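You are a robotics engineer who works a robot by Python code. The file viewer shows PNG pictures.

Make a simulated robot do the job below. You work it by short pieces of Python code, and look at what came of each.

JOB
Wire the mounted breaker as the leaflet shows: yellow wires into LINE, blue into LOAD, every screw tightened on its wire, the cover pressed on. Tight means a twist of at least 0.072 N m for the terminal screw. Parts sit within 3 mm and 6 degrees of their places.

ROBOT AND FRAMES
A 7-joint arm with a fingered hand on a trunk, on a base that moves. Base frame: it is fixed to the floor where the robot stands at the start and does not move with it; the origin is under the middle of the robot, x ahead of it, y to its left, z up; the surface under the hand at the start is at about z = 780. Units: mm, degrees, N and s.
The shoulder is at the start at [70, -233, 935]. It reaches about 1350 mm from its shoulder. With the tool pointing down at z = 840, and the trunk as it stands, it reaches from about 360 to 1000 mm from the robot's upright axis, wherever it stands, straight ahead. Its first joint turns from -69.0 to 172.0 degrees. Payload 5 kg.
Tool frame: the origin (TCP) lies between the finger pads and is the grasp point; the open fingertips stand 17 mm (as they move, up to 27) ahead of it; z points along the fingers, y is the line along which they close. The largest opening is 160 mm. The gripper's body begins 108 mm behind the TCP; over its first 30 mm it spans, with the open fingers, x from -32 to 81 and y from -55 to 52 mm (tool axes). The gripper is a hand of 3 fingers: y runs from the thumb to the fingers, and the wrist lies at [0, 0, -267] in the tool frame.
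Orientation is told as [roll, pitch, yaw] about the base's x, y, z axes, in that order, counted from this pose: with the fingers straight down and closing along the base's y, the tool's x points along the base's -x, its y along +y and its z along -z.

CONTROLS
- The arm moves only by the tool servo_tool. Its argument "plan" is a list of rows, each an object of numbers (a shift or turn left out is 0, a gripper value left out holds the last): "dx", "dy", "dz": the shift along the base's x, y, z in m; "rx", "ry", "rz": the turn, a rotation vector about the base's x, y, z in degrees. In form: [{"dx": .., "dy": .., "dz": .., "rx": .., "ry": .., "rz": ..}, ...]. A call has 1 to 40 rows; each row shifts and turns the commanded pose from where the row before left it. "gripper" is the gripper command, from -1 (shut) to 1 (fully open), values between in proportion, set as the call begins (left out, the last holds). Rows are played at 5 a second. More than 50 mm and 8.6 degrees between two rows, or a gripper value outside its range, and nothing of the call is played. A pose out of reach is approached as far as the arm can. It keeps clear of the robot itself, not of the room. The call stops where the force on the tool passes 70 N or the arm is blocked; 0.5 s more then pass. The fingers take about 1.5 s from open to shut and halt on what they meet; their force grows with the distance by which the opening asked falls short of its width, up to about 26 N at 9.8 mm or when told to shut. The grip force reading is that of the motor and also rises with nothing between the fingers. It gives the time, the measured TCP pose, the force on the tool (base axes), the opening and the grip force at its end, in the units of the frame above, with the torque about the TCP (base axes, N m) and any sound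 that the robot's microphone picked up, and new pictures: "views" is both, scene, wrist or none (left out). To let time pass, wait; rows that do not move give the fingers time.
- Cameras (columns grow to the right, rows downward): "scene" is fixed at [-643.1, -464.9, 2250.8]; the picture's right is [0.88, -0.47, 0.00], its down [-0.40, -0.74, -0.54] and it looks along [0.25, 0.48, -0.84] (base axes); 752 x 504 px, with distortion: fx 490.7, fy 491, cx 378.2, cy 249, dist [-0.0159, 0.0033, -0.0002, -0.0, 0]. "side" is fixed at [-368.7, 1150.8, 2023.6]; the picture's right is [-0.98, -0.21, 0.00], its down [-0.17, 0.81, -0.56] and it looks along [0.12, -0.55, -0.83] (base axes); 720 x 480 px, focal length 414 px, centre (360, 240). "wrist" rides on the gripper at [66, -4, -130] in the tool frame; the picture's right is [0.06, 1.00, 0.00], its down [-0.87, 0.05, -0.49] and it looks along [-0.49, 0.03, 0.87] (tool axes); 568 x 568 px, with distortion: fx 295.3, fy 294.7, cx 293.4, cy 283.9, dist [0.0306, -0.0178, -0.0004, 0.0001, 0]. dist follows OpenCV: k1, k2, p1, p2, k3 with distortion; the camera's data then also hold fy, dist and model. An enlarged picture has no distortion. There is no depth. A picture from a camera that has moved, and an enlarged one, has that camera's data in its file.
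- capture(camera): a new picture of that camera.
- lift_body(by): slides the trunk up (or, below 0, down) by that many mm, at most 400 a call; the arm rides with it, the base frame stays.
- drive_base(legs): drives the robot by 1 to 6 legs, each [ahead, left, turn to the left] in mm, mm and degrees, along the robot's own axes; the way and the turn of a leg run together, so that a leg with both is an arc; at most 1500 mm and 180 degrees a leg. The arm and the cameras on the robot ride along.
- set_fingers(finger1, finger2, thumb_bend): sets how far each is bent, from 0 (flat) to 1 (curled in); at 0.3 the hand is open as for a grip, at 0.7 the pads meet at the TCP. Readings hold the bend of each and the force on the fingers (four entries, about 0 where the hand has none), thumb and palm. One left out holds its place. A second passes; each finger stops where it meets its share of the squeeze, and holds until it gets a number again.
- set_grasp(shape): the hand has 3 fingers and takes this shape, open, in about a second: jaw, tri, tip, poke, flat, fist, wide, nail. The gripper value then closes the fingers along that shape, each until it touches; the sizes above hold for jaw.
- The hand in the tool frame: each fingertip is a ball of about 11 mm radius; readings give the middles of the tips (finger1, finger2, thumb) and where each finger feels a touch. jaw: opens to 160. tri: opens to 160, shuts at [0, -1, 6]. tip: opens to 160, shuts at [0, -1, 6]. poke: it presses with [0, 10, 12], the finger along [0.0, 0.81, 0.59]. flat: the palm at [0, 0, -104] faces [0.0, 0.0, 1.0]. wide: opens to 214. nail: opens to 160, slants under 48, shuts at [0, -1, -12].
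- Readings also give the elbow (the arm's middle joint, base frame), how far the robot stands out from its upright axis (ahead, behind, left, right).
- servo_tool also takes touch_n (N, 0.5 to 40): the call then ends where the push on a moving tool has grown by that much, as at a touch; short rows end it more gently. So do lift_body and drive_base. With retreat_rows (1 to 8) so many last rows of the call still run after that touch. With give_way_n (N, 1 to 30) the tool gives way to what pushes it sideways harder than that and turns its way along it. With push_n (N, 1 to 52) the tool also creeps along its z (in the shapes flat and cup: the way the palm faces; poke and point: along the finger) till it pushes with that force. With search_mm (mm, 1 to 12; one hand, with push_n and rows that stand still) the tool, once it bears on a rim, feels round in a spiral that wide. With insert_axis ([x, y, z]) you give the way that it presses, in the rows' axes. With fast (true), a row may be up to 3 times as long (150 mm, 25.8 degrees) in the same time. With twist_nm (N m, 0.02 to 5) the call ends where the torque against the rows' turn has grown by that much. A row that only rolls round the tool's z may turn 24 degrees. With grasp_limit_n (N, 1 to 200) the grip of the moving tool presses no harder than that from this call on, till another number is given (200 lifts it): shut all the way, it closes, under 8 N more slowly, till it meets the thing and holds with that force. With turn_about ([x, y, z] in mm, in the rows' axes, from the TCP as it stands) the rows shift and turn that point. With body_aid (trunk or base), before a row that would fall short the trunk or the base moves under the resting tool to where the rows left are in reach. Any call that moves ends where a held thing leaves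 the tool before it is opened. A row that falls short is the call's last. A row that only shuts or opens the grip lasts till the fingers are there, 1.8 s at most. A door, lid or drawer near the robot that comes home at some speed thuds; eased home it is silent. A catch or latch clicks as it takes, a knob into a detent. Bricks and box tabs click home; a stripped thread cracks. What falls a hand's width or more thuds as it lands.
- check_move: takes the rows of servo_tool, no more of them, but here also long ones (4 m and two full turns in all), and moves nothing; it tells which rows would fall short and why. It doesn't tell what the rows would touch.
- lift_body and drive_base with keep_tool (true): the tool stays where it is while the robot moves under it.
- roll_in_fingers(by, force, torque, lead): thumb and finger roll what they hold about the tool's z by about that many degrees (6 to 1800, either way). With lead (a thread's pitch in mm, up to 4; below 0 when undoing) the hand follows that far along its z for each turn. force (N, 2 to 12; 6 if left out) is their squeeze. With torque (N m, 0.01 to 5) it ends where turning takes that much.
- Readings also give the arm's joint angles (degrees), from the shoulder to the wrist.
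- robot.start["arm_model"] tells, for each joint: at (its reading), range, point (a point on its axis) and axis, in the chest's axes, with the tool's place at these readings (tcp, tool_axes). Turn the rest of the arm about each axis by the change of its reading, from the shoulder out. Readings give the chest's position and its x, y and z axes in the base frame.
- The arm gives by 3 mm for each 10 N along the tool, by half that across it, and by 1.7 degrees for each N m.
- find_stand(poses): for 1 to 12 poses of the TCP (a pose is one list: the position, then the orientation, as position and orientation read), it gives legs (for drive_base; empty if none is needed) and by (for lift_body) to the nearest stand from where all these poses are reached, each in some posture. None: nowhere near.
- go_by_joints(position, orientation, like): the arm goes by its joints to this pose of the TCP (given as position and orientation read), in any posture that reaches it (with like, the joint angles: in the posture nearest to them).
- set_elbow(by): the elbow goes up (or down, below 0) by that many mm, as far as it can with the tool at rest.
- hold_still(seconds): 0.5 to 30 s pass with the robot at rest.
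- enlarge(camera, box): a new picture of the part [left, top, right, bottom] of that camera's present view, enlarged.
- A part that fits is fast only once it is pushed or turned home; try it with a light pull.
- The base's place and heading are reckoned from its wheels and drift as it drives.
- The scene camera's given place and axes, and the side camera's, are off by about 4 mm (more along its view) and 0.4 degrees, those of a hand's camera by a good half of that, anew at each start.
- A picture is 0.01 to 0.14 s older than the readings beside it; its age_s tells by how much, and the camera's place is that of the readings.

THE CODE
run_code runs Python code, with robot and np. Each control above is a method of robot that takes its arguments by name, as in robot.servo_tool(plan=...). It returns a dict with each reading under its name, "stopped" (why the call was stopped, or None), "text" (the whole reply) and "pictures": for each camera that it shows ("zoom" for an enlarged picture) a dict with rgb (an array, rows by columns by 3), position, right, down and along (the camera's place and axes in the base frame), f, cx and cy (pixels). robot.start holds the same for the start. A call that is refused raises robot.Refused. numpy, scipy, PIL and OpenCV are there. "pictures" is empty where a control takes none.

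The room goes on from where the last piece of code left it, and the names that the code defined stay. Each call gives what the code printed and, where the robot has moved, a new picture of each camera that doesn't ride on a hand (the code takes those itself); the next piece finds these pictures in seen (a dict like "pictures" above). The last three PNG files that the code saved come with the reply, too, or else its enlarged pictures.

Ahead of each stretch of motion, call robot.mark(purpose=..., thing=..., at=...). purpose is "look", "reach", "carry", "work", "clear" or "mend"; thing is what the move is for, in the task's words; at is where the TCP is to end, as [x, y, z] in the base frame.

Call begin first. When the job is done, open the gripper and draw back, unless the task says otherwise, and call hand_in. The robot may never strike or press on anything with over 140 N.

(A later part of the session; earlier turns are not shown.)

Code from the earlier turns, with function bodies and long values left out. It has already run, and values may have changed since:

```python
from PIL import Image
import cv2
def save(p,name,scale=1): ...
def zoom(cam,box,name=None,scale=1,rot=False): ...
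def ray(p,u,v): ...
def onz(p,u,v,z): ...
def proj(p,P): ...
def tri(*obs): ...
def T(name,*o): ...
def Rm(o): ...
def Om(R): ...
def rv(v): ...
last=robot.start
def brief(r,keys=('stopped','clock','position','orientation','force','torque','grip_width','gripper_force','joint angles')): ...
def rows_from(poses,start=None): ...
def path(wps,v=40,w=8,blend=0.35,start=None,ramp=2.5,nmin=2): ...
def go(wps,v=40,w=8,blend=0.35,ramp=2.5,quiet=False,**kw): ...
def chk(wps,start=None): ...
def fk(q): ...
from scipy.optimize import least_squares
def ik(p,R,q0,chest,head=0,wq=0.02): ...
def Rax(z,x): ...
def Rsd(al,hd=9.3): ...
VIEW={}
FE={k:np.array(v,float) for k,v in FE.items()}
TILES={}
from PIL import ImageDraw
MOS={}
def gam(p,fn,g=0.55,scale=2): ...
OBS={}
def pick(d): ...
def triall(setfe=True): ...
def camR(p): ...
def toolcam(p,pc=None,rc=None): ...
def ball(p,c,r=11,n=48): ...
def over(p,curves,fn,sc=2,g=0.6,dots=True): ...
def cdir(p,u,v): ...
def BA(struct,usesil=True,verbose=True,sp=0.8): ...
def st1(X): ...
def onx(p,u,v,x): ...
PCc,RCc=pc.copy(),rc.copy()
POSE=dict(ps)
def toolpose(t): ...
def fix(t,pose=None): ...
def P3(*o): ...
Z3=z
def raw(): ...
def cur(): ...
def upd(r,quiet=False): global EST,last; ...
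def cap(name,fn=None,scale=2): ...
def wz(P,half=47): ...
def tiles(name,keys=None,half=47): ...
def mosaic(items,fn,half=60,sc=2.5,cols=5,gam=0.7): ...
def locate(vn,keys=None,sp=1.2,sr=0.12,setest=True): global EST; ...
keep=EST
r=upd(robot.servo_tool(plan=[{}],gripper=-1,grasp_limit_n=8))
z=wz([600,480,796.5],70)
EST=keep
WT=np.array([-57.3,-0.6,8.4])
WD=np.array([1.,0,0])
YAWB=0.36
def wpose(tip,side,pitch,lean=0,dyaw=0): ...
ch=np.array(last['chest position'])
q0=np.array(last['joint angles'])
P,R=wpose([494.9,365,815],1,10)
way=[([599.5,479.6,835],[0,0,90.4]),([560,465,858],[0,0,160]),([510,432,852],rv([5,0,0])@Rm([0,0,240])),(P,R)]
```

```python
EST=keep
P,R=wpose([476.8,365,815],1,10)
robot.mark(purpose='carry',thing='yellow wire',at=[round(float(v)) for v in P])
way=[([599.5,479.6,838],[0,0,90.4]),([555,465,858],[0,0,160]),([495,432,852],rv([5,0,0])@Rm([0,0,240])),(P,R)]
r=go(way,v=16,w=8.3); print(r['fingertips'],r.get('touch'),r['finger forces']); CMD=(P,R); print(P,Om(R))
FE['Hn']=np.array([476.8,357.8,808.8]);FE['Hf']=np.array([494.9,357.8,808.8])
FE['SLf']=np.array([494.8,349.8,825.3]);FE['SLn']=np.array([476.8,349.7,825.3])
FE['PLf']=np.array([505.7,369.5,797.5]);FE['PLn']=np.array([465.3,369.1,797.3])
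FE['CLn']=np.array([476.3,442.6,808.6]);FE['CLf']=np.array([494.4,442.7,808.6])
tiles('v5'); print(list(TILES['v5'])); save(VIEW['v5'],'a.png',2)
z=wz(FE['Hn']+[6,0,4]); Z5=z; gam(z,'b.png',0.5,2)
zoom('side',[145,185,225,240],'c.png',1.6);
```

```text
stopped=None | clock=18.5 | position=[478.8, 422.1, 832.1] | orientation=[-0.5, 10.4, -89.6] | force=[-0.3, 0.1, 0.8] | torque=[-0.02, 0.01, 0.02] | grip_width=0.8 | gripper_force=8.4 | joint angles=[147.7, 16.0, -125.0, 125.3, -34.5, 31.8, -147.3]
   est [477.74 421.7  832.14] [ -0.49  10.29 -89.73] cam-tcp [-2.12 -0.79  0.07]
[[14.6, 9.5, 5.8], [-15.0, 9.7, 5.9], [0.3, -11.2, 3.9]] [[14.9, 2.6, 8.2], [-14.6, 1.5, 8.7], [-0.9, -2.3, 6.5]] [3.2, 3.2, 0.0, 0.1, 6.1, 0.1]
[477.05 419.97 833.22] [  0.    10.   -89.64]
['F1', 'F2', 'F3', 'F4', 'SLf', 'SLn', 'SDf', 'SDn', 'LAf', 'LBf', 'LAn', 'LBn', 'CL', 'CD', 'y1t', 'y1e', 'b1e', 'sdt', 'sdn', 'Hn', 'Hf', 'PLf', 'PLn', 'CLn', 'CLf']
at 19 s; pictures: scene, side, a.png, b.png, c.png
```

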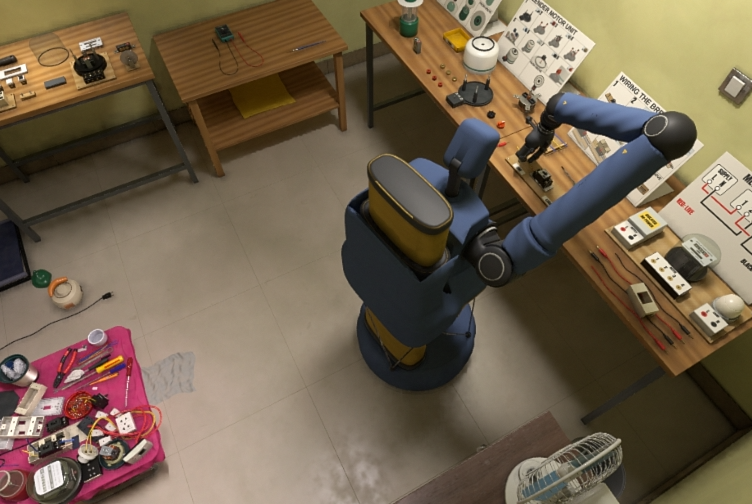

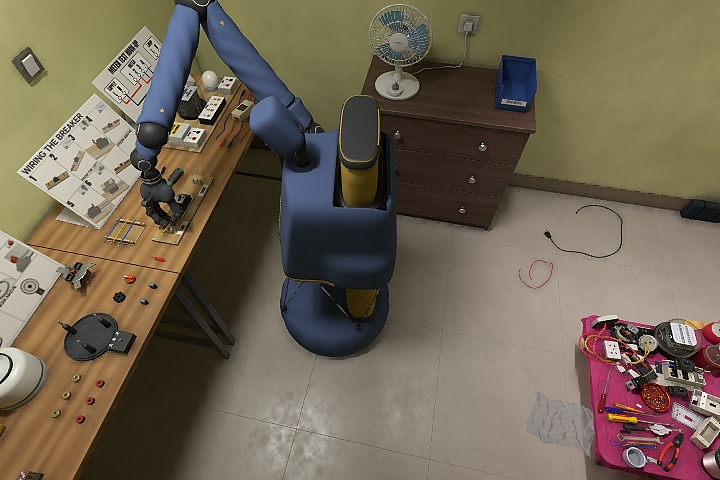

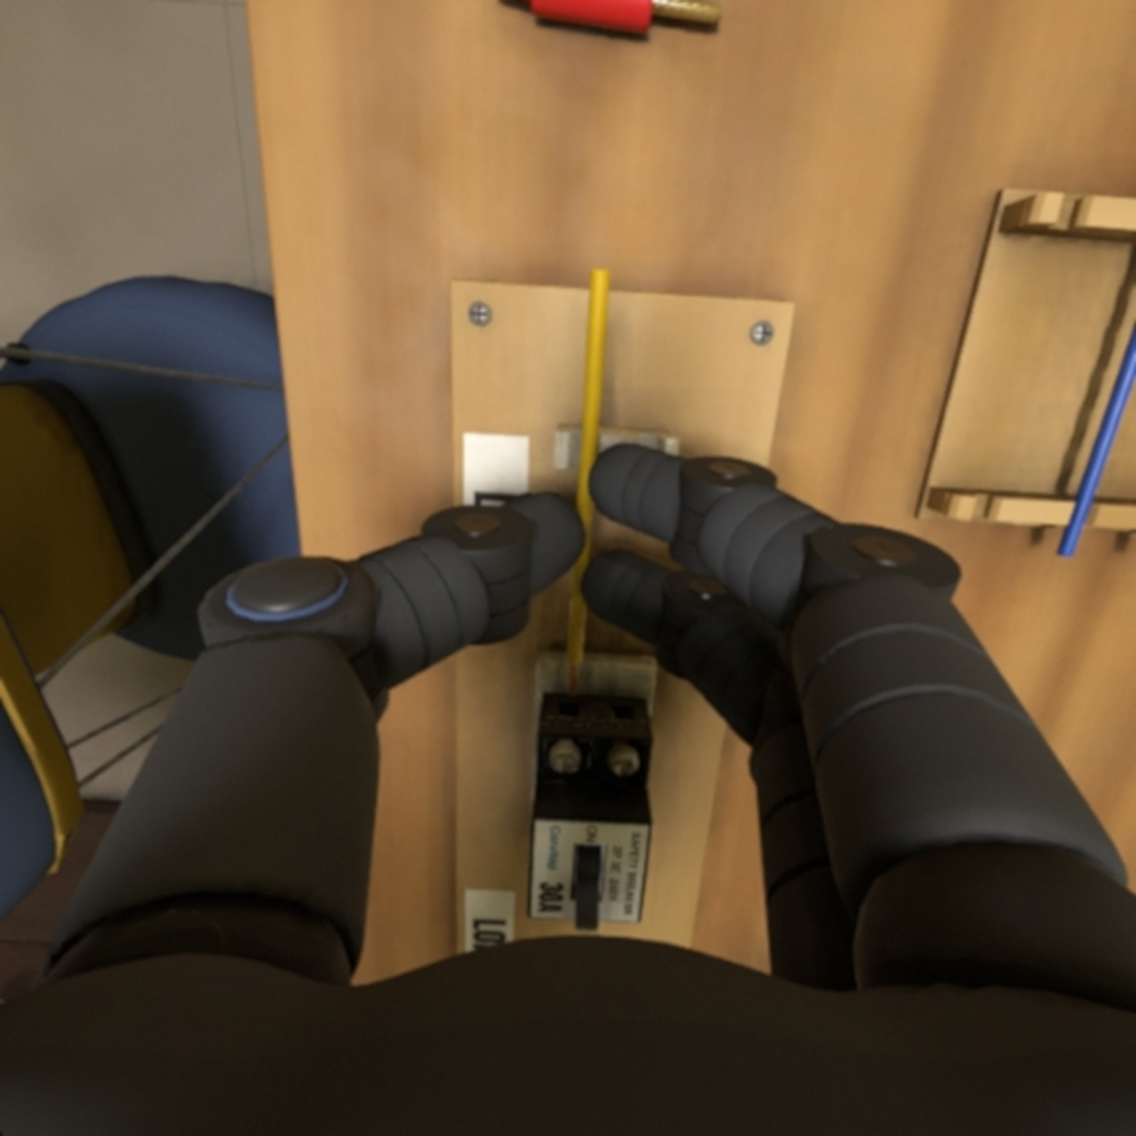

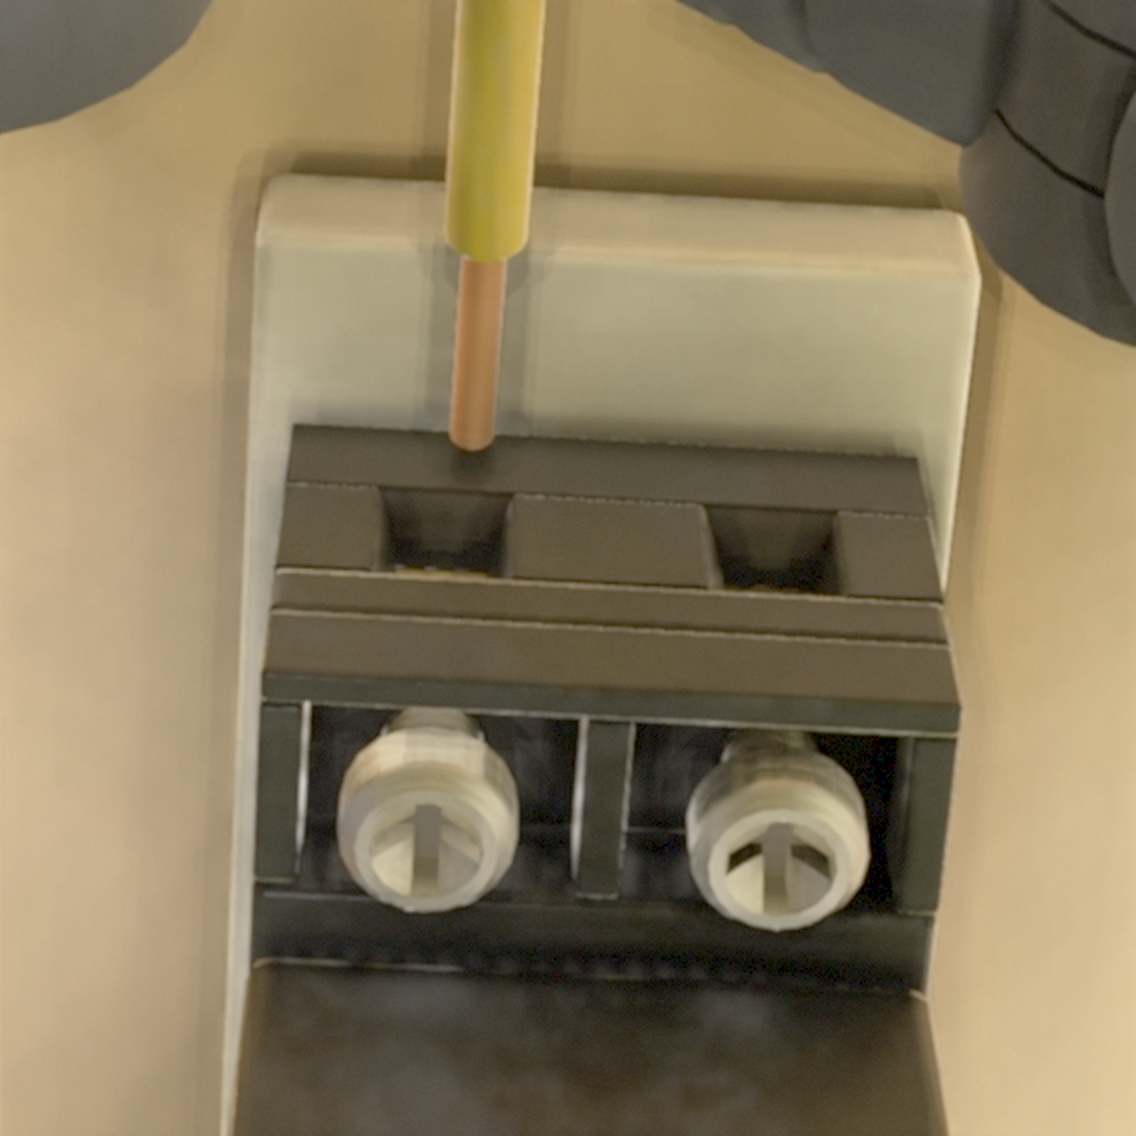

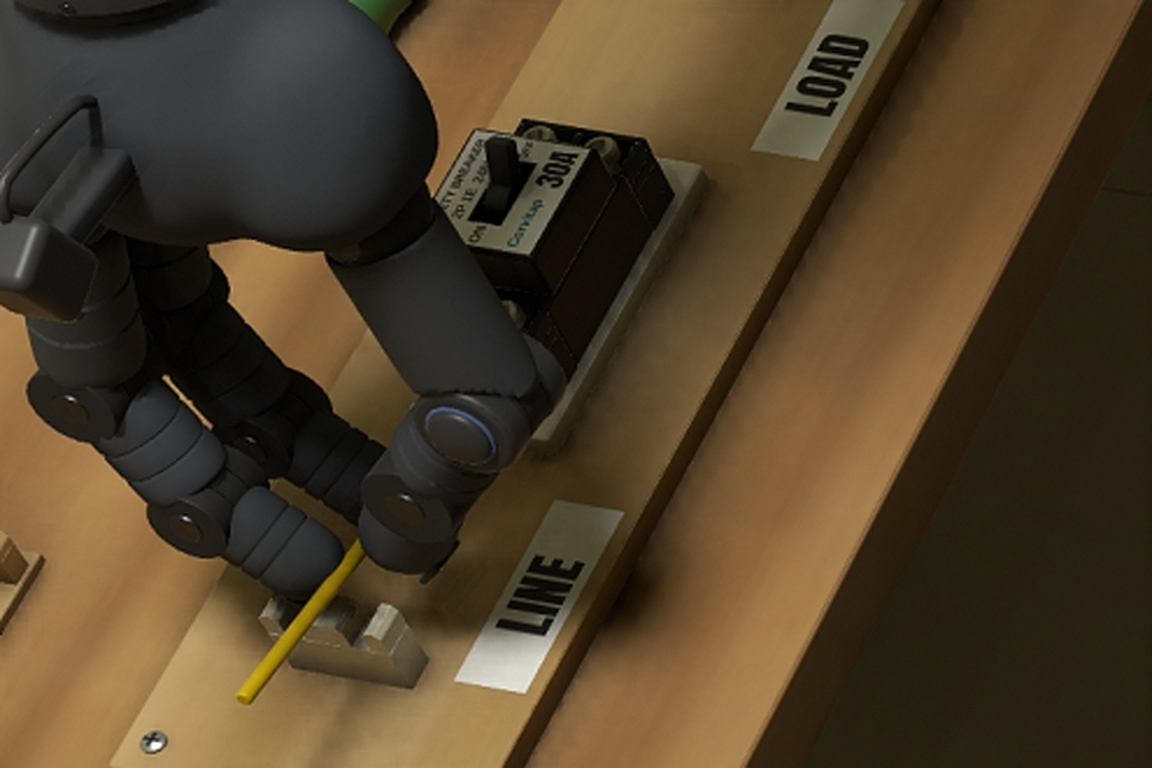

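```python
def add(vn,t,d,sc=2):
    TILES.setdefault(vn,{})
    for k,(X_,Y_) in d.items():
        TILES[vn][k]=t; OBS[(vn,k)]=((X_+.5)/sc-.5,(Y_+.5)/sc-.5)
t1=TILES['v1']['SLf']
add('v1',t1,{'HfF':(789,683),'HfN':(790,590),'HnF':(793,459),'HnN':(795,368),'BbF':(811,748),'BbN':(818,316),'BtF':(715,714),'BtN':(720,254),'LAn':(430,158),'LAf':(439,618),'LBf':(10,499)})
add('v3',Z3,{'HfF':(383,457),'HfN':(548,470),'HnF':(773,491),'HnN':(938,502),'BbF':(187,476),'BbN':(935,542),'BtF':(520,350),'SLf':(895,85)})
add('v5',Z5,{'HfF':(838,512),'HfN':(703,504),'HnF':(513,494),'HnN':(380,486),'BbF':(917,458),'BbN':(294,424),'BtF':(958,703),'BtN':(265,672),'SLf':(777,868),'SLn':(426,853)})
FE.update({k:np.array(v,float) for k,v in {'HfF':[498.7,358,805.4],'HfN':[491,358,805.4],'HnF':[480.5,358,805.4],'HnN':[473,358,805.4],'BbF':[503.5,357.7,798.3],'BbN':[468.2,357.7,798.5],'BtF':[503.4,357.7,822],'BtN':[468.2,357.7,822],'LAf':[502.5,339,843],'LAn':[469.5,339,843],'LBf':[502.5,301,843],'LBn':[469.5,301,843]}.items()})
locate('v5')
P,R=EST
FE['wtip']=P+R@WT;FE['wtail']=P+R@(WT+120*WD)
TILES['v5']['wtip']=Z5;TILES['v5']['wtail']=wz(FE['wtail'])
for k in('LAf','LAn','LBf','LBn'): TILES['v5'][k]=wz(FE[k])
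mosaic([('v5',k) for k in('F1','F2','wtip','wtail','b1e','LAf','LAn','LBf','LBn')],'a.png',half=75,sc=2)
```

```text
v5 located [478.96 421.48 831.98] [ -0.47  10.28 -89.76] corr [ 1.22 -0.22 -0.16 -0.01 -0.02 -0.03] rms 0.14
at 19 s; pictures: a.png
```

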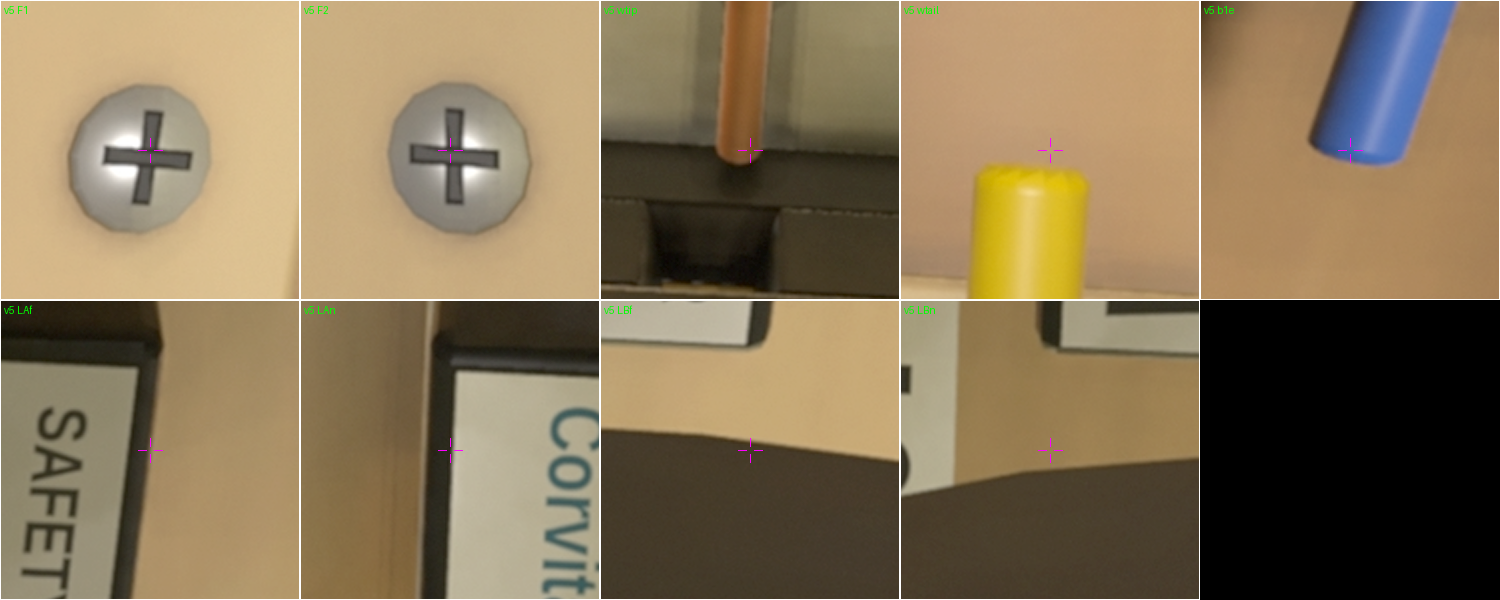

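```python
pick({('v5','F1'):(147,158),('v5','F2'):(454,156),('v5','b1e'):(1356,148),('v5','LAf'):(138,367),('v5','LAn'):(457,371),('v5','LBf'):(748,344)})
del OBS[('v1','BtN')]
OBS.pop(('v5','BtN'))
def st2(X):
    h=np.array([X[k][2] for k in('HfF','HfN','HnF','HnN')]);l=np.array([X[k][2] for k in('LAf','LAn','LBf')])
    return np.r_[st1(X),(h-h.mean())/0.15,(l-l.mean())/0.15,(X['BbF'][2]-X['BbN'][2])/0.2,(np.linalg.norm(X['b2e']-X['y1e'])-90)/0.15,(np.linalg.norm(X['F1']-X['F2'])-82)/0.15]
pc,rc,X,ps=BA(st2,True,sp=1.0); PCc,RCc=pc.copy(),rc.copy(); FE.update(X); POSE.update(ps); EST=POSE['v5']; print(PCc,EST[0],Om(EST[1]))
def mosdir(vn,k,X_,Y_):
    u,v,sc,cx,cy=MOS[(vn,k)]; return RCc@cdir(TILES[vn][k],u+(X_-cx)/sc,v+(Y_-cy)/sc)
def inhand(dt,de,zg=8.3,L=119.7):
    def f(x):
        a=PCc+x[0]*dt;b=PCc+x[1]*de;t=(0-a[0])/(b[0]-a[0]);return [np.linalg.norm(a-b)-L,(a+t*(b-a))[2]-zg]
    s=least_squares(f,[190,140]);a=PCc+s.x[0]*dt;b=PCc+s.x[1]*de;print('tip',a,'tail',b);return a,(b-a)/np.linalg.norm(b-a)
dt=mosdir('v5','wtip',739,151);de=mosdir('v5','wtail',1032,167)
for zg in(7.5,9): inhand(dt,de,zg)
WT,WD=inhand(dt,de)
d1=mosdir('v5','wtail',972,250);d2=mosdir('v5','wtail',1085,256);print('ang dia tail',np.linalg.norm(d1/np.linalg.norm(d1)-d2/np.linalg.norm(d2))*143)
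print('tip world',EST[0]+EST[1]@WT,'tail',EST[0]+EST[1]@(WT+119.7*WD))
q=fix(Z5,EST)
def ony(p,u,v,y):
    o,d=ray(p,u,v); return o+d*(y-o[1])/d[1]
yf=FE['HnF'][1]
print('mouth top',ony(q,375/2,571/2,yf),ony(q,508/2,577/2,yf),'brass',onz(q,440/2,570/2,807),onz(q,440/2,570/2,805.5))
```

```text
cost 30.5 mount [ 0.21 -0.73 -5.16 -0.07 -0.06 -0.02] +- [0.41 0.35 0.86 0.09 0.11 0.16] r [10.76 10.32 11.26]
   v1 [0.11 0.82 0.56 0.02 0.02 0.09]
   v2 [-0.39  0.41 -0.25 -0.01 -0.01 -0.04]
   v3 [ 0.1  -0.06  0.11  0.1   0.02 -0.02]
   v4 [-0.57 -1.36 -0.41 -0.09 -0.05  0.04]
   v5 [ 0.77  0.02 -0.01 -0.02 -0.   -0.06]
   BbF [503.32 357.61 798.14]
   BbN [467.69 357.52 798.15]
   BtF [503.19 357.68 821.59]
   F1 [525.94 476.86 791.79]
   F2 [443.93 476.5  791.77]
   HfF [498.24 357.78 804.75]
   HfN [490.69 357.72 804.74]
   HnF [480.2  357.71 804.69]
   HnN [472.78 357.62 804.75]
   LAf [502.16 339.46 838.26]
   LAn [469.04 339.27 838.28]
   LBf [502.44 302.16 838.19]
   SLf [494.49 349.92 825.39]
   SLn [476.54 349.76 825.56]
   b1e [630.6  417.59 796.1 ]
   b1t [629.84 537.53 796.19]
   b2e [690.32 418.12 796.07]
   sdt [611.68 347.53 780.49]
   y1e [600.37 417.34 796.13]
   y1t [599.62 537.29 796.16]
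   y2e [660.3  417.79 796.11]
   y2t [659.66 537.54 796.11]
[  69.18   -3.99 -134.13] [478.51 421.73 832.12] [ -0.49  10.27 -89.8 ]
tip [-57.33  -1.03   8.22] tail [62.36 -1.    6.72]
tip [-57.47  -1.03   8.38] tail [62.22 -0.94  9.67]
tip [-57.41  -1.03   8.31] tail [62.29 -0.97  8.28]
ang dia tail 4.070683770417986
tip world [477.6  366.71 813.72] tail [477.25 484.49 835.08]
mouth top [472.97 357.71 812.94] [480.05 357.71 812.78] brass [476.45 354.09 807.  ] [476.46 353.1  805.5 ]
at 19 s; pictures: none, as the robot has not moved
```

```python
def snap(vn,keys,fn='a.png',half=60,sc=2.5,cols=5):
    tiles(vn,keys); mosaic([(vn,k) for k in TILES[vn]],fn,half=half,sc=sc,cols=cols)
def tipw(): return EST[0]+EST[1]@WT
# automatic feature matching against an earlier view, by a plane-induced warp
NRM={k:np.array([0,1.,0]) for k in('HfF','HfN','HnF','HnN','BbF','BbN','BtF')}
def match(vn,k,ref,w=26,srch=45):
    t=TILES[vn][k];t0=TILES[ref][k];q=fix(t,POSE.get(vn));q0=fix(t0,POSE[ref]);n=NRM.get(k,np.array([0,0,1.]))
    a=np.cross(n,[1,0,0]);a/=np.linalg.norm(a);b=np.cross(n,a);C=[FE[k]+s*a*3+u*b*3 for s,u in((1,1),(1,-1),(-1,-1),(-1,1))]
    src=np.array([proj(q0,c) for c in C])+(np.array(OBS[(ref,k)])-proj(q0,FE[k]));c0=proj(q,FE[k]);dst=np.array([proj(q,c) for c in C])-c0+w
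    H=cv2.getPerspectiveTransform(src.astype(np.float32),dst.astype(np.float32))
    g=lambda im: cv2.GaussianBlur(cv2.cvtColor(np.asarray(im).astype(np.uint8),cv2.COLOR_RGB2GRAY).astype(np.float32)**0.6,(0,0),1.0)
    T_=cv2.warpPerspective(g(t0['rgb']),H,(2*w+1,2*w+1),borderMode=cv2.BORDER_REPLICATE)
    S=cv2.warpAffine(g(t['rgb']),np.array([[1,0,w+srch-c0[0]],[0,1,w+srch-c0[1]]]),(2*(w+srch)+1,)*2,borderMode=cv2.BORDER_REPLICATE)
    m=cv2.matchTemplate(S,T_,cv2.TM_CCOEFF_NORMED);_,sc,_,(x,y)=cv2.minMaxLoc(m)
    return c0+[x-srch,y-srch],sc
def autoloc(vn,ref,keys,thr=0.75,show=None,w=26,srch=45):
    POSE.pop(vn,None)
    for k in [k for v,k in OBS if v==vn]: del OBS[(vn,k)]
    tiles(vn,keys);out={}
    for k in TILES[vn]:
        best=None
        for rf in([ref] if isinstance(ref,str) else ref):
            if (rf,k) in OBS:
                uv,sc=match(vn,k,rf,w,srch)
                if best is None or sc>best[1]: best=(uv,sc)
        if best is None: continue
        out[k]=round(best[1],2)
        if best[1]>thr: OBS[(vn,k)]=tuple(best[0])
    print(out)
    if sum(v==vn for v,k in OBS)>=2: locate(vn)
    if show: mosaic([(vn,k) for k in TILES[vn]],show,half=60,sc=2)
LINEK=['F1','F2','SLf','SLn','LAf','LAn','LBf','BbF','BbN','BtF']
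P,R=wpose([476.5,360.3,808.8],1,10); print(P,Om(R))
robot.mark(purpose='carry',thing='yellow wire',at=[round(float(v)) for v in P])
r=go([(P,R)],v=4)
autoloc('v6','v5',LINEK,show='b.png'); print('tip',tipw())
z=wz(FE['Hn']+[6,0,4]); over(z,[[proj(toolcam(z,PCc,RCc),WT)]],'a.png',g=0.5)
```

```text
[477.15 415.41 826.94] [  0.01   9.99 -89.61]
stopped=None | clock=19.6 | position=[476.3, 414.7, 828.8] | orientation=[0.1, 9.6, -89.6] | force=[0.5, 1.2, 3.0] | torque=[0.05, -0.01, -0.03] | grip_width=0.8 | gripper_force=7.9 | joint angles=[148.0, 16.0, -125.2, 125.9, -35.0, 31.4, -147.4]
   est [475.92 415.67 828.85] [  0.14   9.64 -89.56] cam-tcp [-0.76  1.93  0.09]
{'F1': 0.99, 'F2': 0.99, 'SLf': 0.89, 'SLn': 0.92, 'LAf': 1.0, 'LAn': 0.98, 'LBf': 0.99, 'BbF': 0.99, 'BbN': 0.99, 'BtF': 1.0}
v6 located [477.14 415.6  829.19] [  0.16   9.61 -89.64] corr [ 1.22 -0.06  0.35 -0.03 -0.03 -0.09] rms 0.05
tip [476.47 360.38 811.41]
at 20 s; pictures: scene, side, b.png, a.png
```

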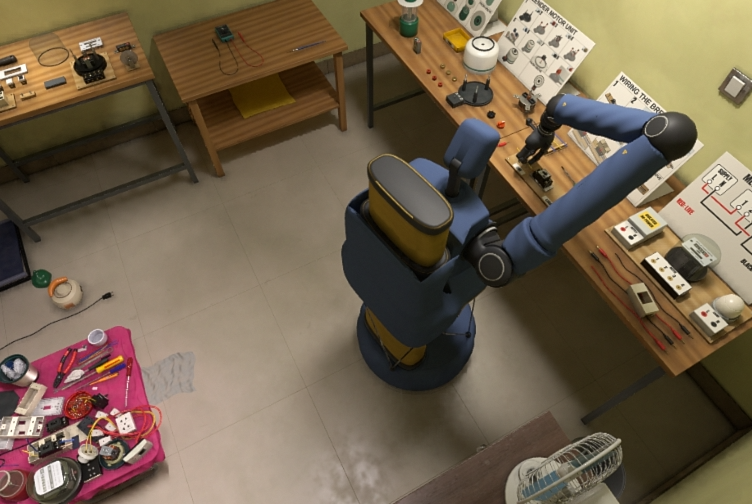

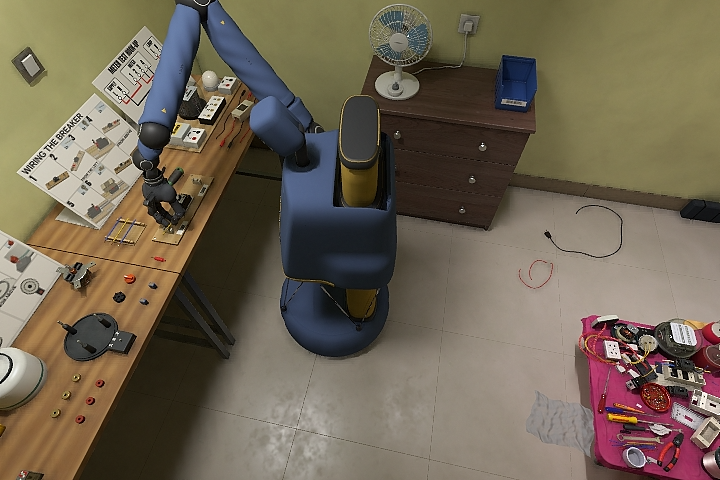

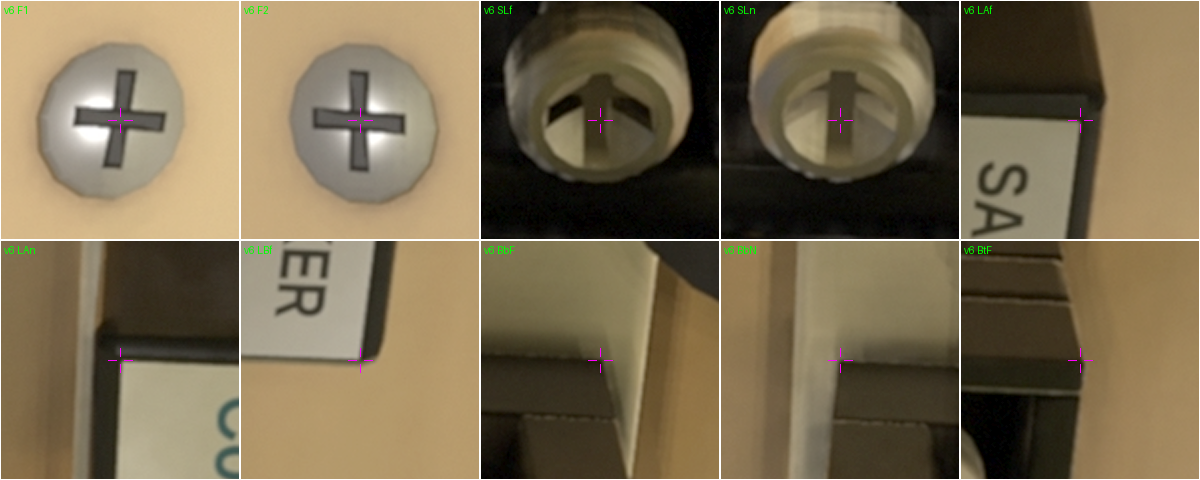

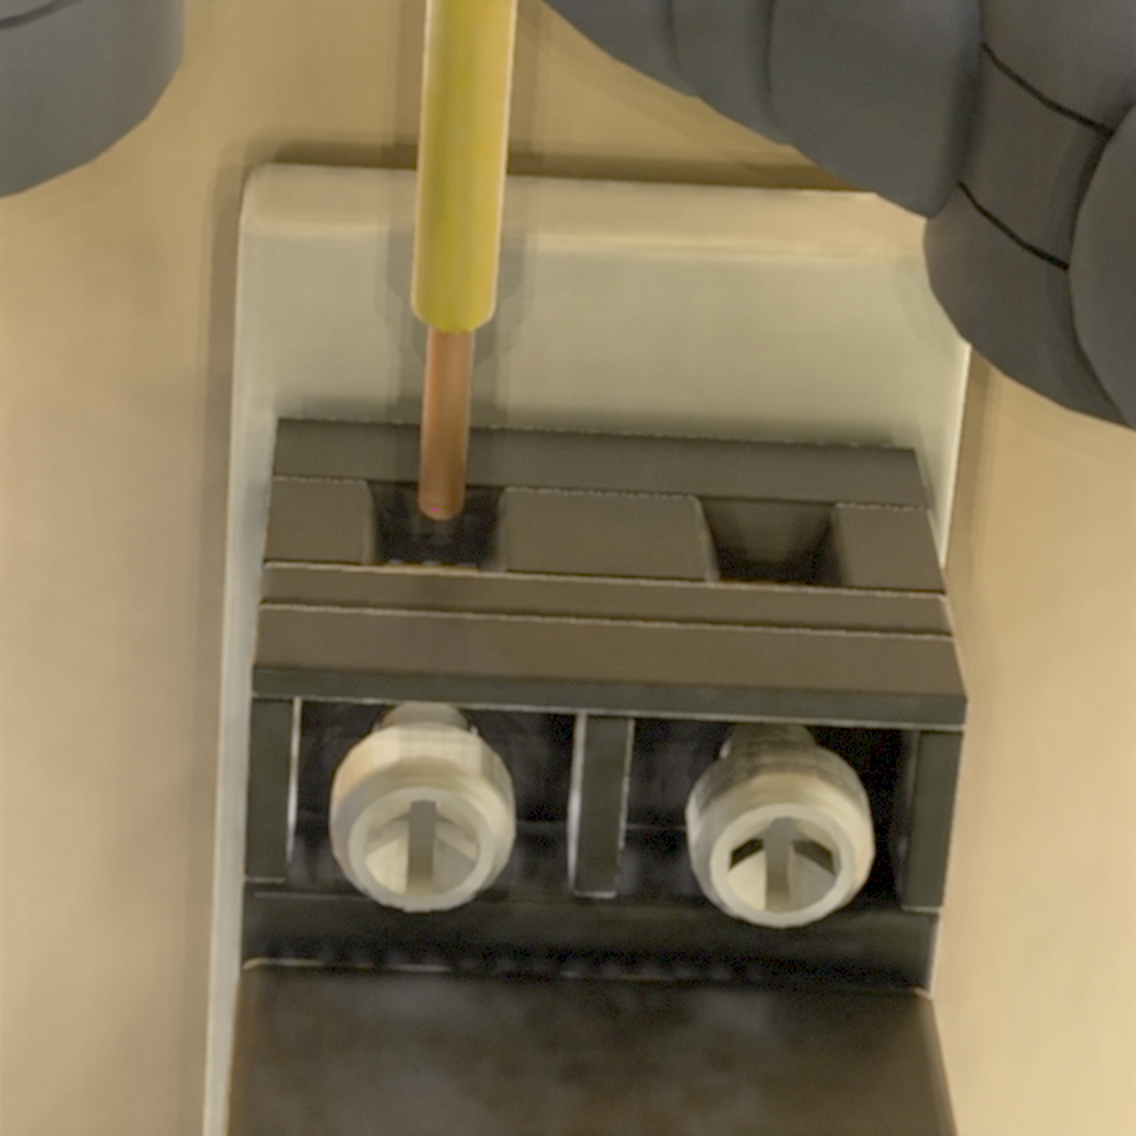

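```python
print(last['text'])
z=zoom('side',[150,200,200,240],None); gam(z,'a.png',0.6,2)
z=zoom('scene',[500,135,560,195],None); gam(z,'b.png',0.6,2)
z=wz(FE['CL']); gam(z,'c.png',0.6,2)
```

```text
clock: 19.6
position: [476.3, 414.7, 828.8]
orientation: [0.1, 9.6, -89.6]
force: [0.5, 1.2, 3.0]
torque: [0.05, -0.01, -0.03]
grip_width: 0.8
gripper_force: 7.9
shape: jaw
bend: [0.7, 0.7, 0.7]
finger forces: [6.0, 3.3, 0.0, 0.0, 6.5, 0.1]
fingertips: [[14.6, 9.5, 5.8], [-15.0, 9.7, 5.9], [0.3, -11.2, 3.9]]
touch: [[17.3, 4.9, 11.9], [-15.6, 1.9, 7.9], [0.3, -1.2, 6.6]]
joint angles: [148.0, 16.0, -125.2, 125.9, -35.0, 31.4, -147.4]
elbow: [385.8, -30.0, 1387.0]
joints allow a turn about the tool's z of: [320.0, -30.0]
trunk travel left (down, up): [-325.0, 615.0]
robot x, y, heading: [-57.4, 255.6, 10.4]
stands out: [615.0, 280.0, 280.0, 455.0]
chest position: [-49.7, 254.1, 934.7]
chest axes: [[0.9836, 0.1805, -0.0033], [-0.1805, 0.9836, 0.0021], [0.0036, -0.0015, 1.0]]
at 20 s; pictures: a.png, b.png, c.png
```

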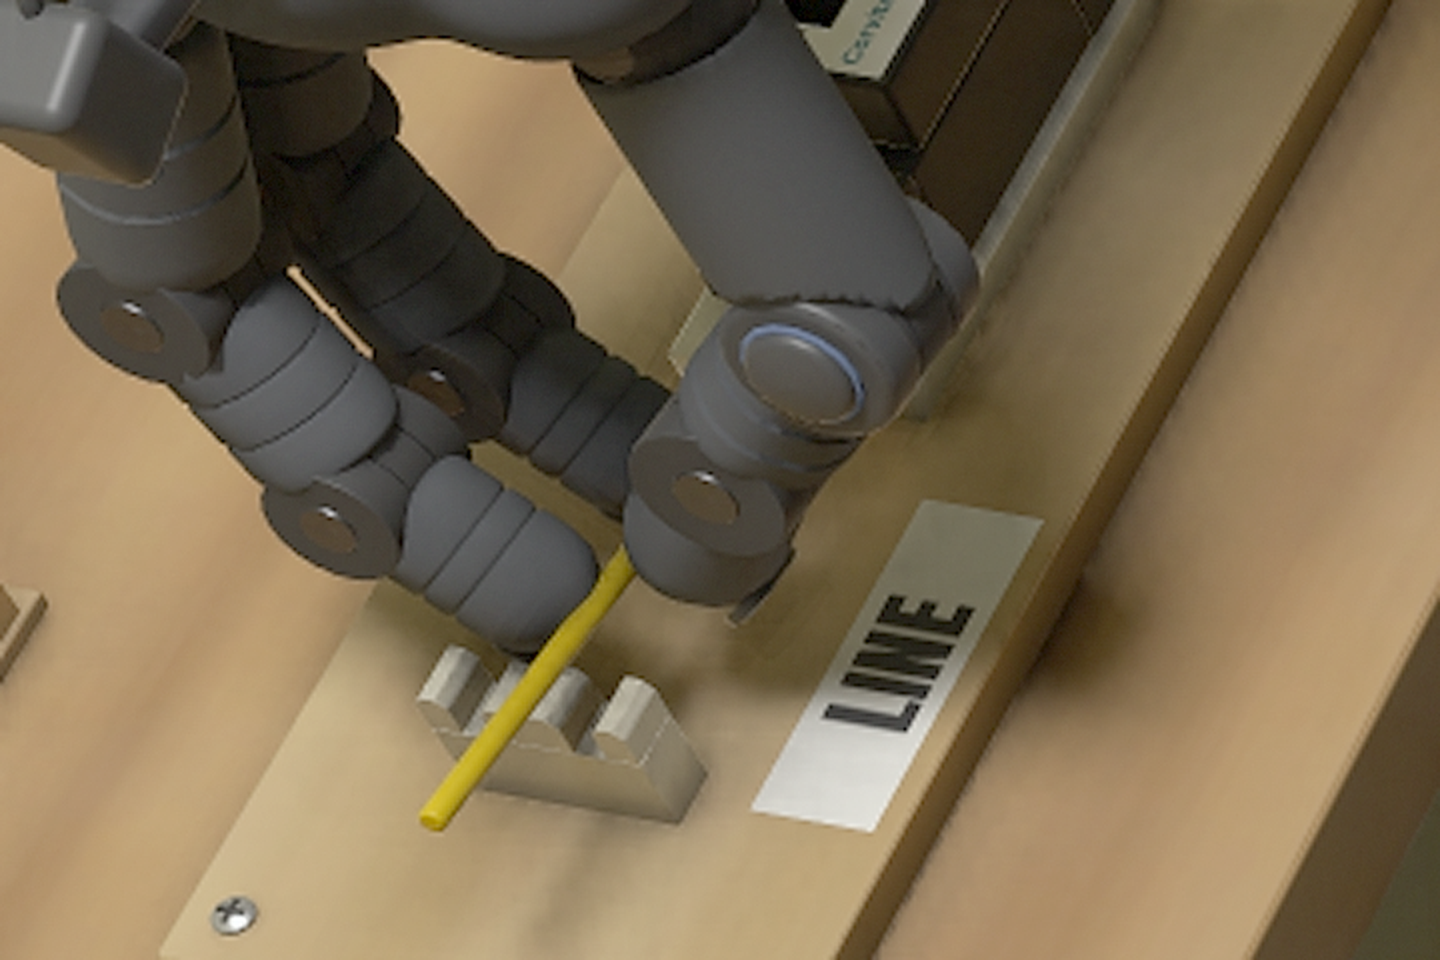

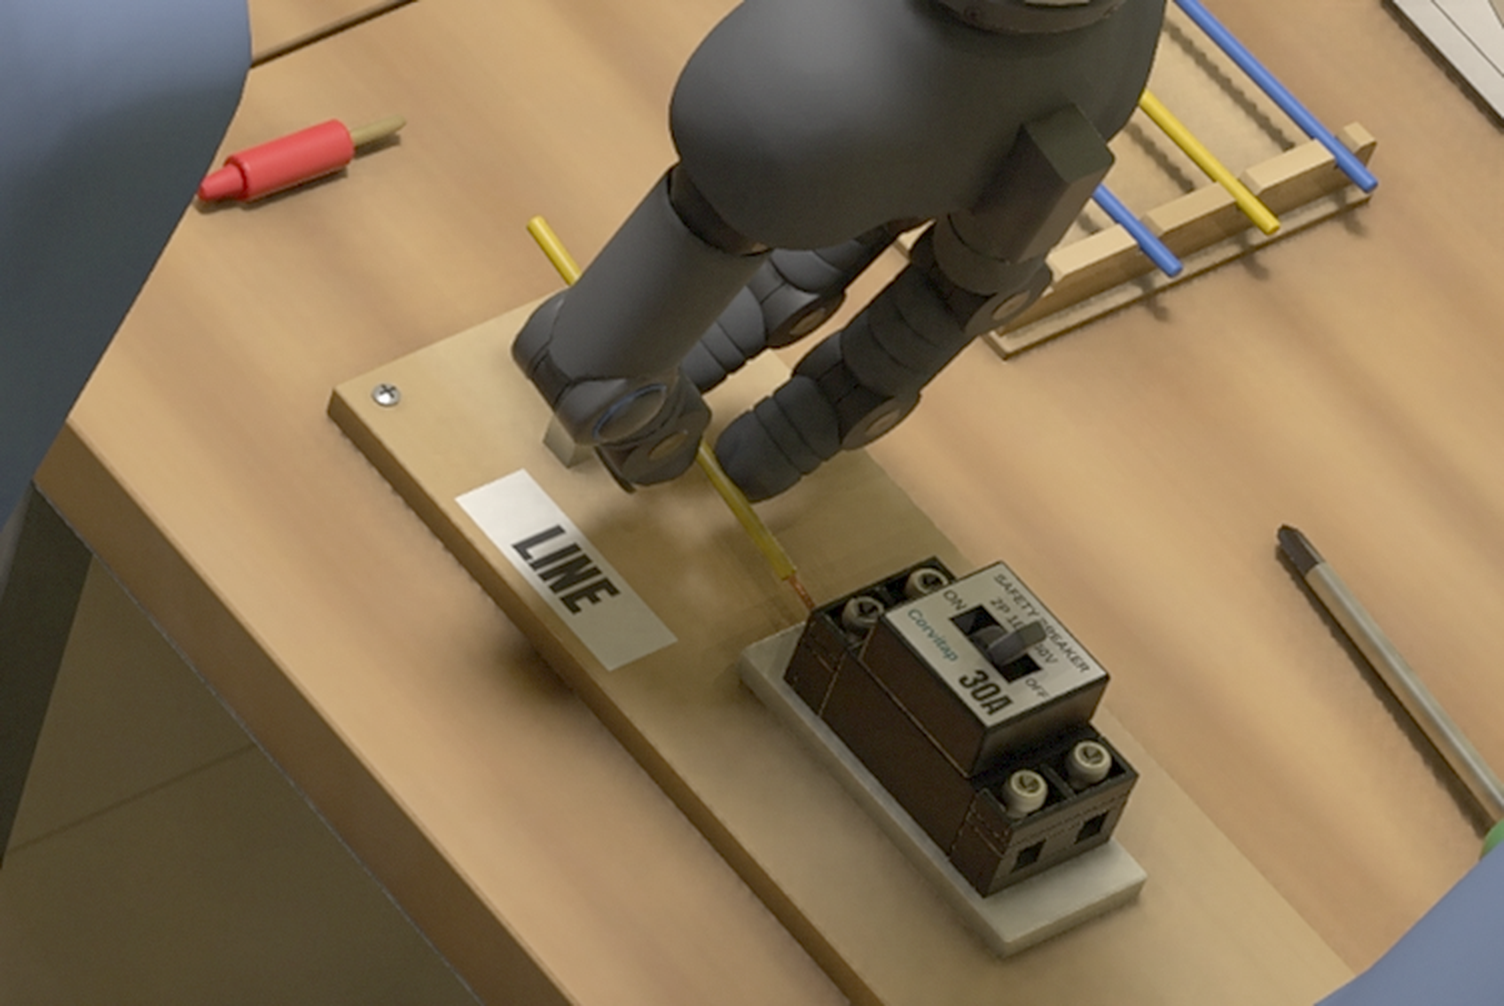

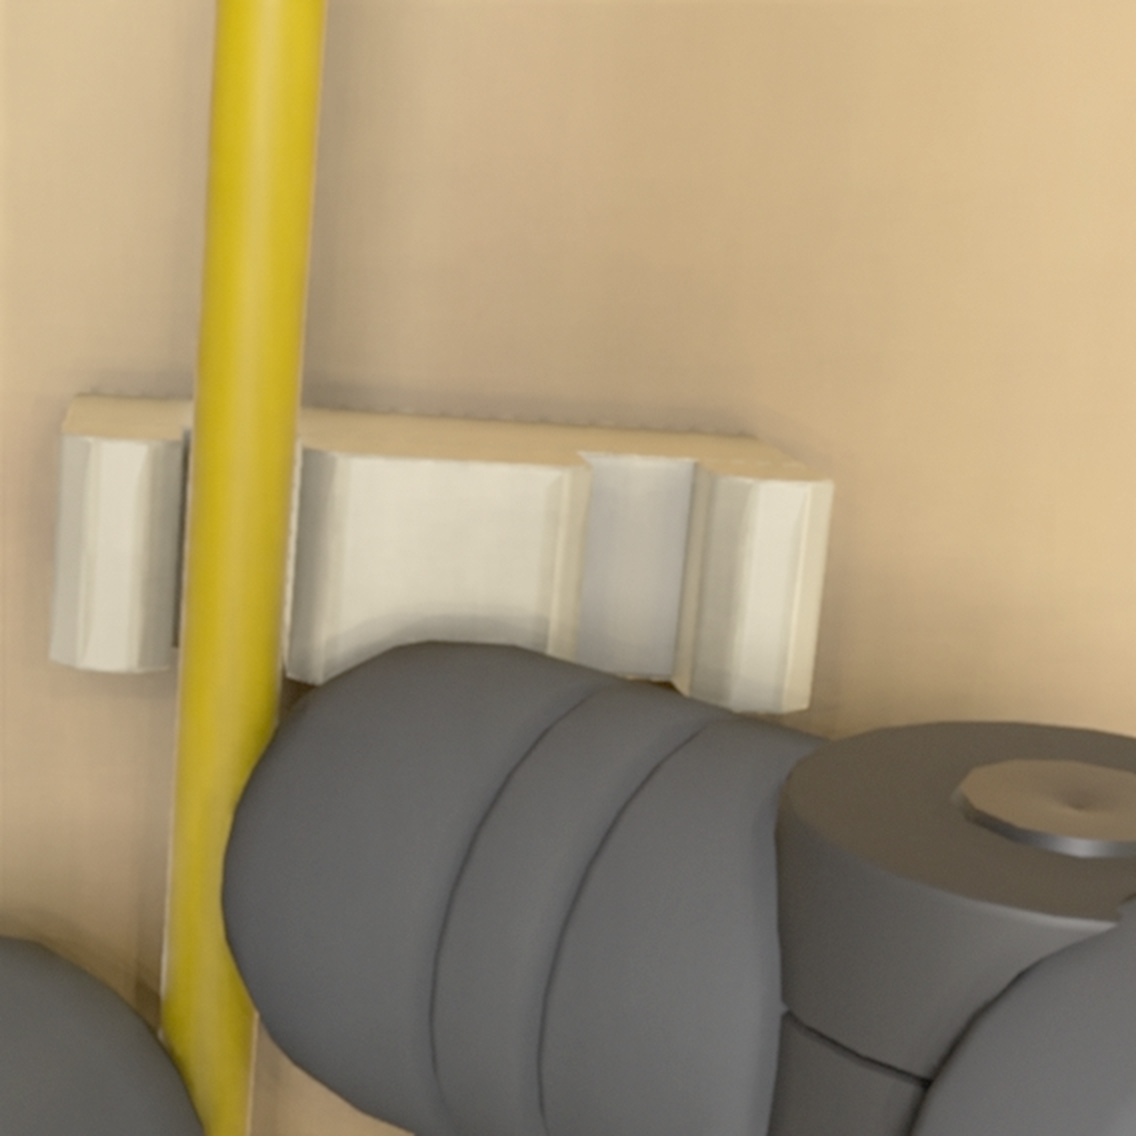

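```python
CMD=(P,R)
def goc(wps,**kw):
    """like go, but counted from the last commanded pose"""
    global EST,CMD
    EST=CMD; r=go(wps,**kw); q,o=wps[-1]; o=np.array(o,float); CMD=(np.array(q,float),o if o.ndim==2 else Rm(o)); return r
r=goc([wpose([476.5,358.8,808.8],1,12.6)],v=3,w=2); print(r['finger forces'],r.get('touch'))
autoloc('v7','v5',LINEK); print('cmd',CMD[0],Om(CMD[1]),'tip',tipw())
z=wz(FE['Hn']+[6,0,4]); over(z,[[proj(toolcam(z,PCc,RCc),WT)]],'a.png',g=0.5)
```

```text
stopped=None | clock=20.8 | position=[476.9, 411.4, 828.7] | orientation=[-0.1, 12.4, -89.6] | force=[0.2, -1.1, 0.1] | torque=[-0.01, -0.01, 0.02] | grip_width=0.8 | gripper_force=7.9 | joint angles=[147.6, 18.2, -125.2, 127.1, -33.9, 29.6, -147.5]
   est [476.12 412.35 829.45] [ -0.12  12.5  -89.81] cam-tcp [-1.55  1.91  1.49]
[3.2, 3.1, 0.0, 0.0, 6.3, 0.0] [[14.2, 1.9, 8.2], [-15.4, 1.4, 8.1], [0.4, -2.4, 7.7]]
{'F1': 0.97, 'F2': 0.97, 'SLf': 0.89, 'SLn': 0.91, 'LAf': 0.99, 'LAn': 0.96, 'LBf': 0.98, 'BbF': 0.99, 'BbN': 0.98, 'BtF': 0.99}
v7 located [476.9  412.73 830.34] [ -0.11  12.42 -89.78] corr [ 0.77  0.38  0.9  -0.08 -0.01  0.03] rms 0.09
cmd [477.16 413.03 829.42] [  0.01  12.59 -89.61] tip [476.06 358.45 809.88]
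at 21 s; pictures: scene, side, a.png
```

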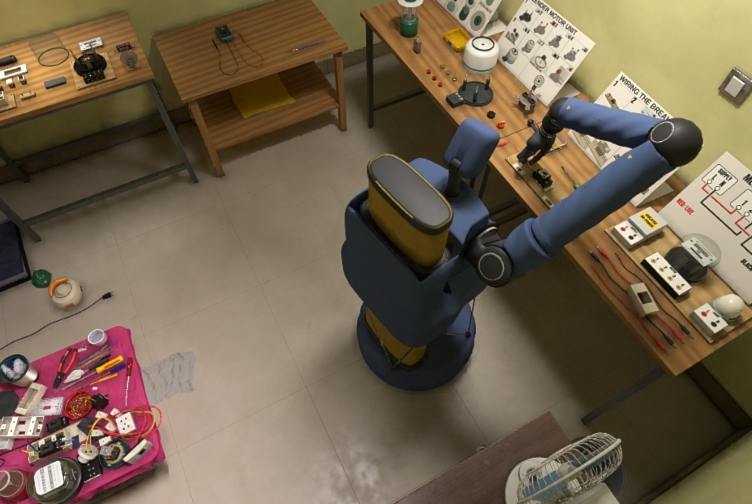

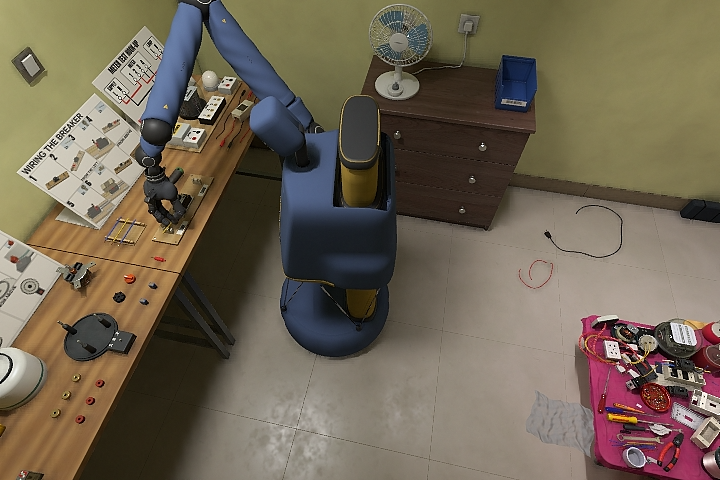

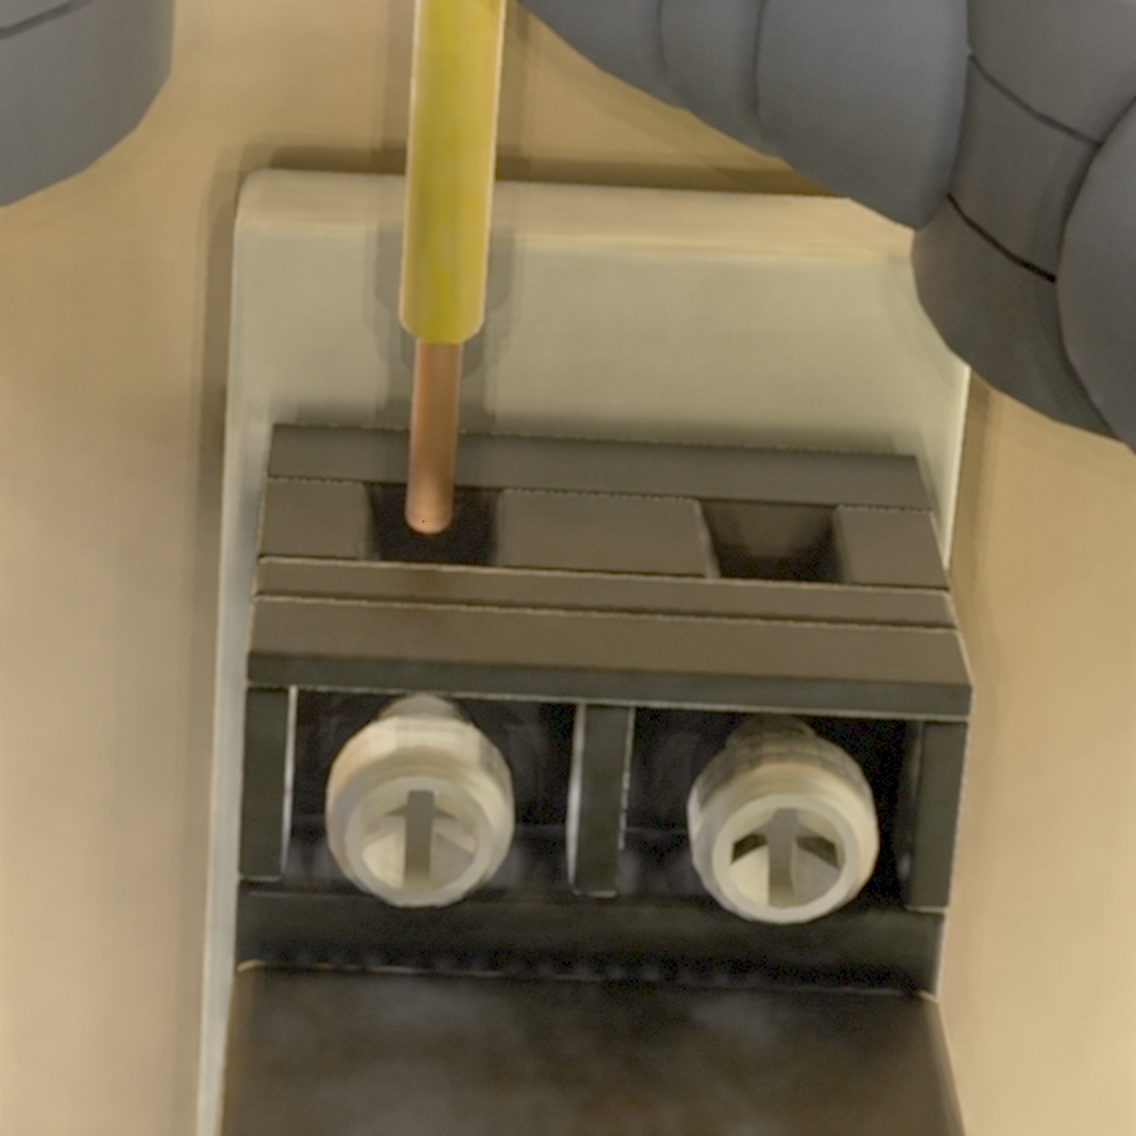

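```python
CMD=(CMD[0]+0.4*(EST[0]-CMD[0]),CMD[1])
way=[wpose([476.5,354.6,808.3],1,12.6),wpose([476.5,351.5,808.0],1,7),wpose([476.5,348.5,808.0],1,0.8)]
robot.mark(purpose='carry',thing='yellow wire',at=[477,402,817])
r=goc(way,v=2.2,w=1.6,blend=0.25,touch_n=3.5); print(r['finger forces'],r.get('touch'))
autoloc('v8',['v5','v7'],LINEK); print('cmd',CMD[0],Om(CMD[1]),'tip',tipw())
z=wz(FE['Hn']+[6,0,4]); over(z,[[proj(toolcam(z,PCc,RCc),WT+WD*s) for s in(0,13,20)]],'a.png',g=0.5)
z=wz(FE['CL']+[0,10,0],60); over(z,[[proj(toolcam(z,PCc,RCc),WT+WD*s) for s in(90,100,110,119.7)]],'b.png',g=0.6)
z=zoom('side',[150,200,200,240],None); gam(z,'c.png',0.6,2)
```

```text
stopped=None | clock=23.6 | position=[476.5, 406.2, 816.8] | orientation=[0.1, 0.4, -89.6] | force=[0.9, -0.4, 0.2] | torque=[0.0, -0.02, -0.02] | grip_width=0.8 | gripper_force=7.6 | joint angles=[148.9, 10.0, -126.3, 123.6, -38.9, 36.5, -148.4]
   est [476.17 406.34 816.79] [  0.08   0.46 -89.6 ] cam-tcp [-0.65  0.28 -0.02]
[3.4, 3.1, 0.0, 0.1, 6.2, 0.0] [[15.1, 2.6, 8.3], [-14.9, 2.3, 8.7], [-0.5, -2.4, 8.4]]
{'F1': 0.98, 'F2': 0.99, 'SLf': 0.9, 'SLn': 0.94, 'LAf': 0.98, 'LAn': 0.99, 'LBf': 0.92, 'BbF': 0.79, 'BbN': 0.99, 'BtF': 0.99}
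v8 located [476.71 406.25 817.1 ] [  0.15   0.48 -89.59] corr [ 0.53 -0.09  0.31  0.01 -0.06  0.  ] rms 1.5
cmd [477.14 405.8  817.1 ] [  0.     0.79 -89.61] tip [476.11 348.9  808.31]
at 24 s; pictures: scene, side, a.png, b.png, c.png
```

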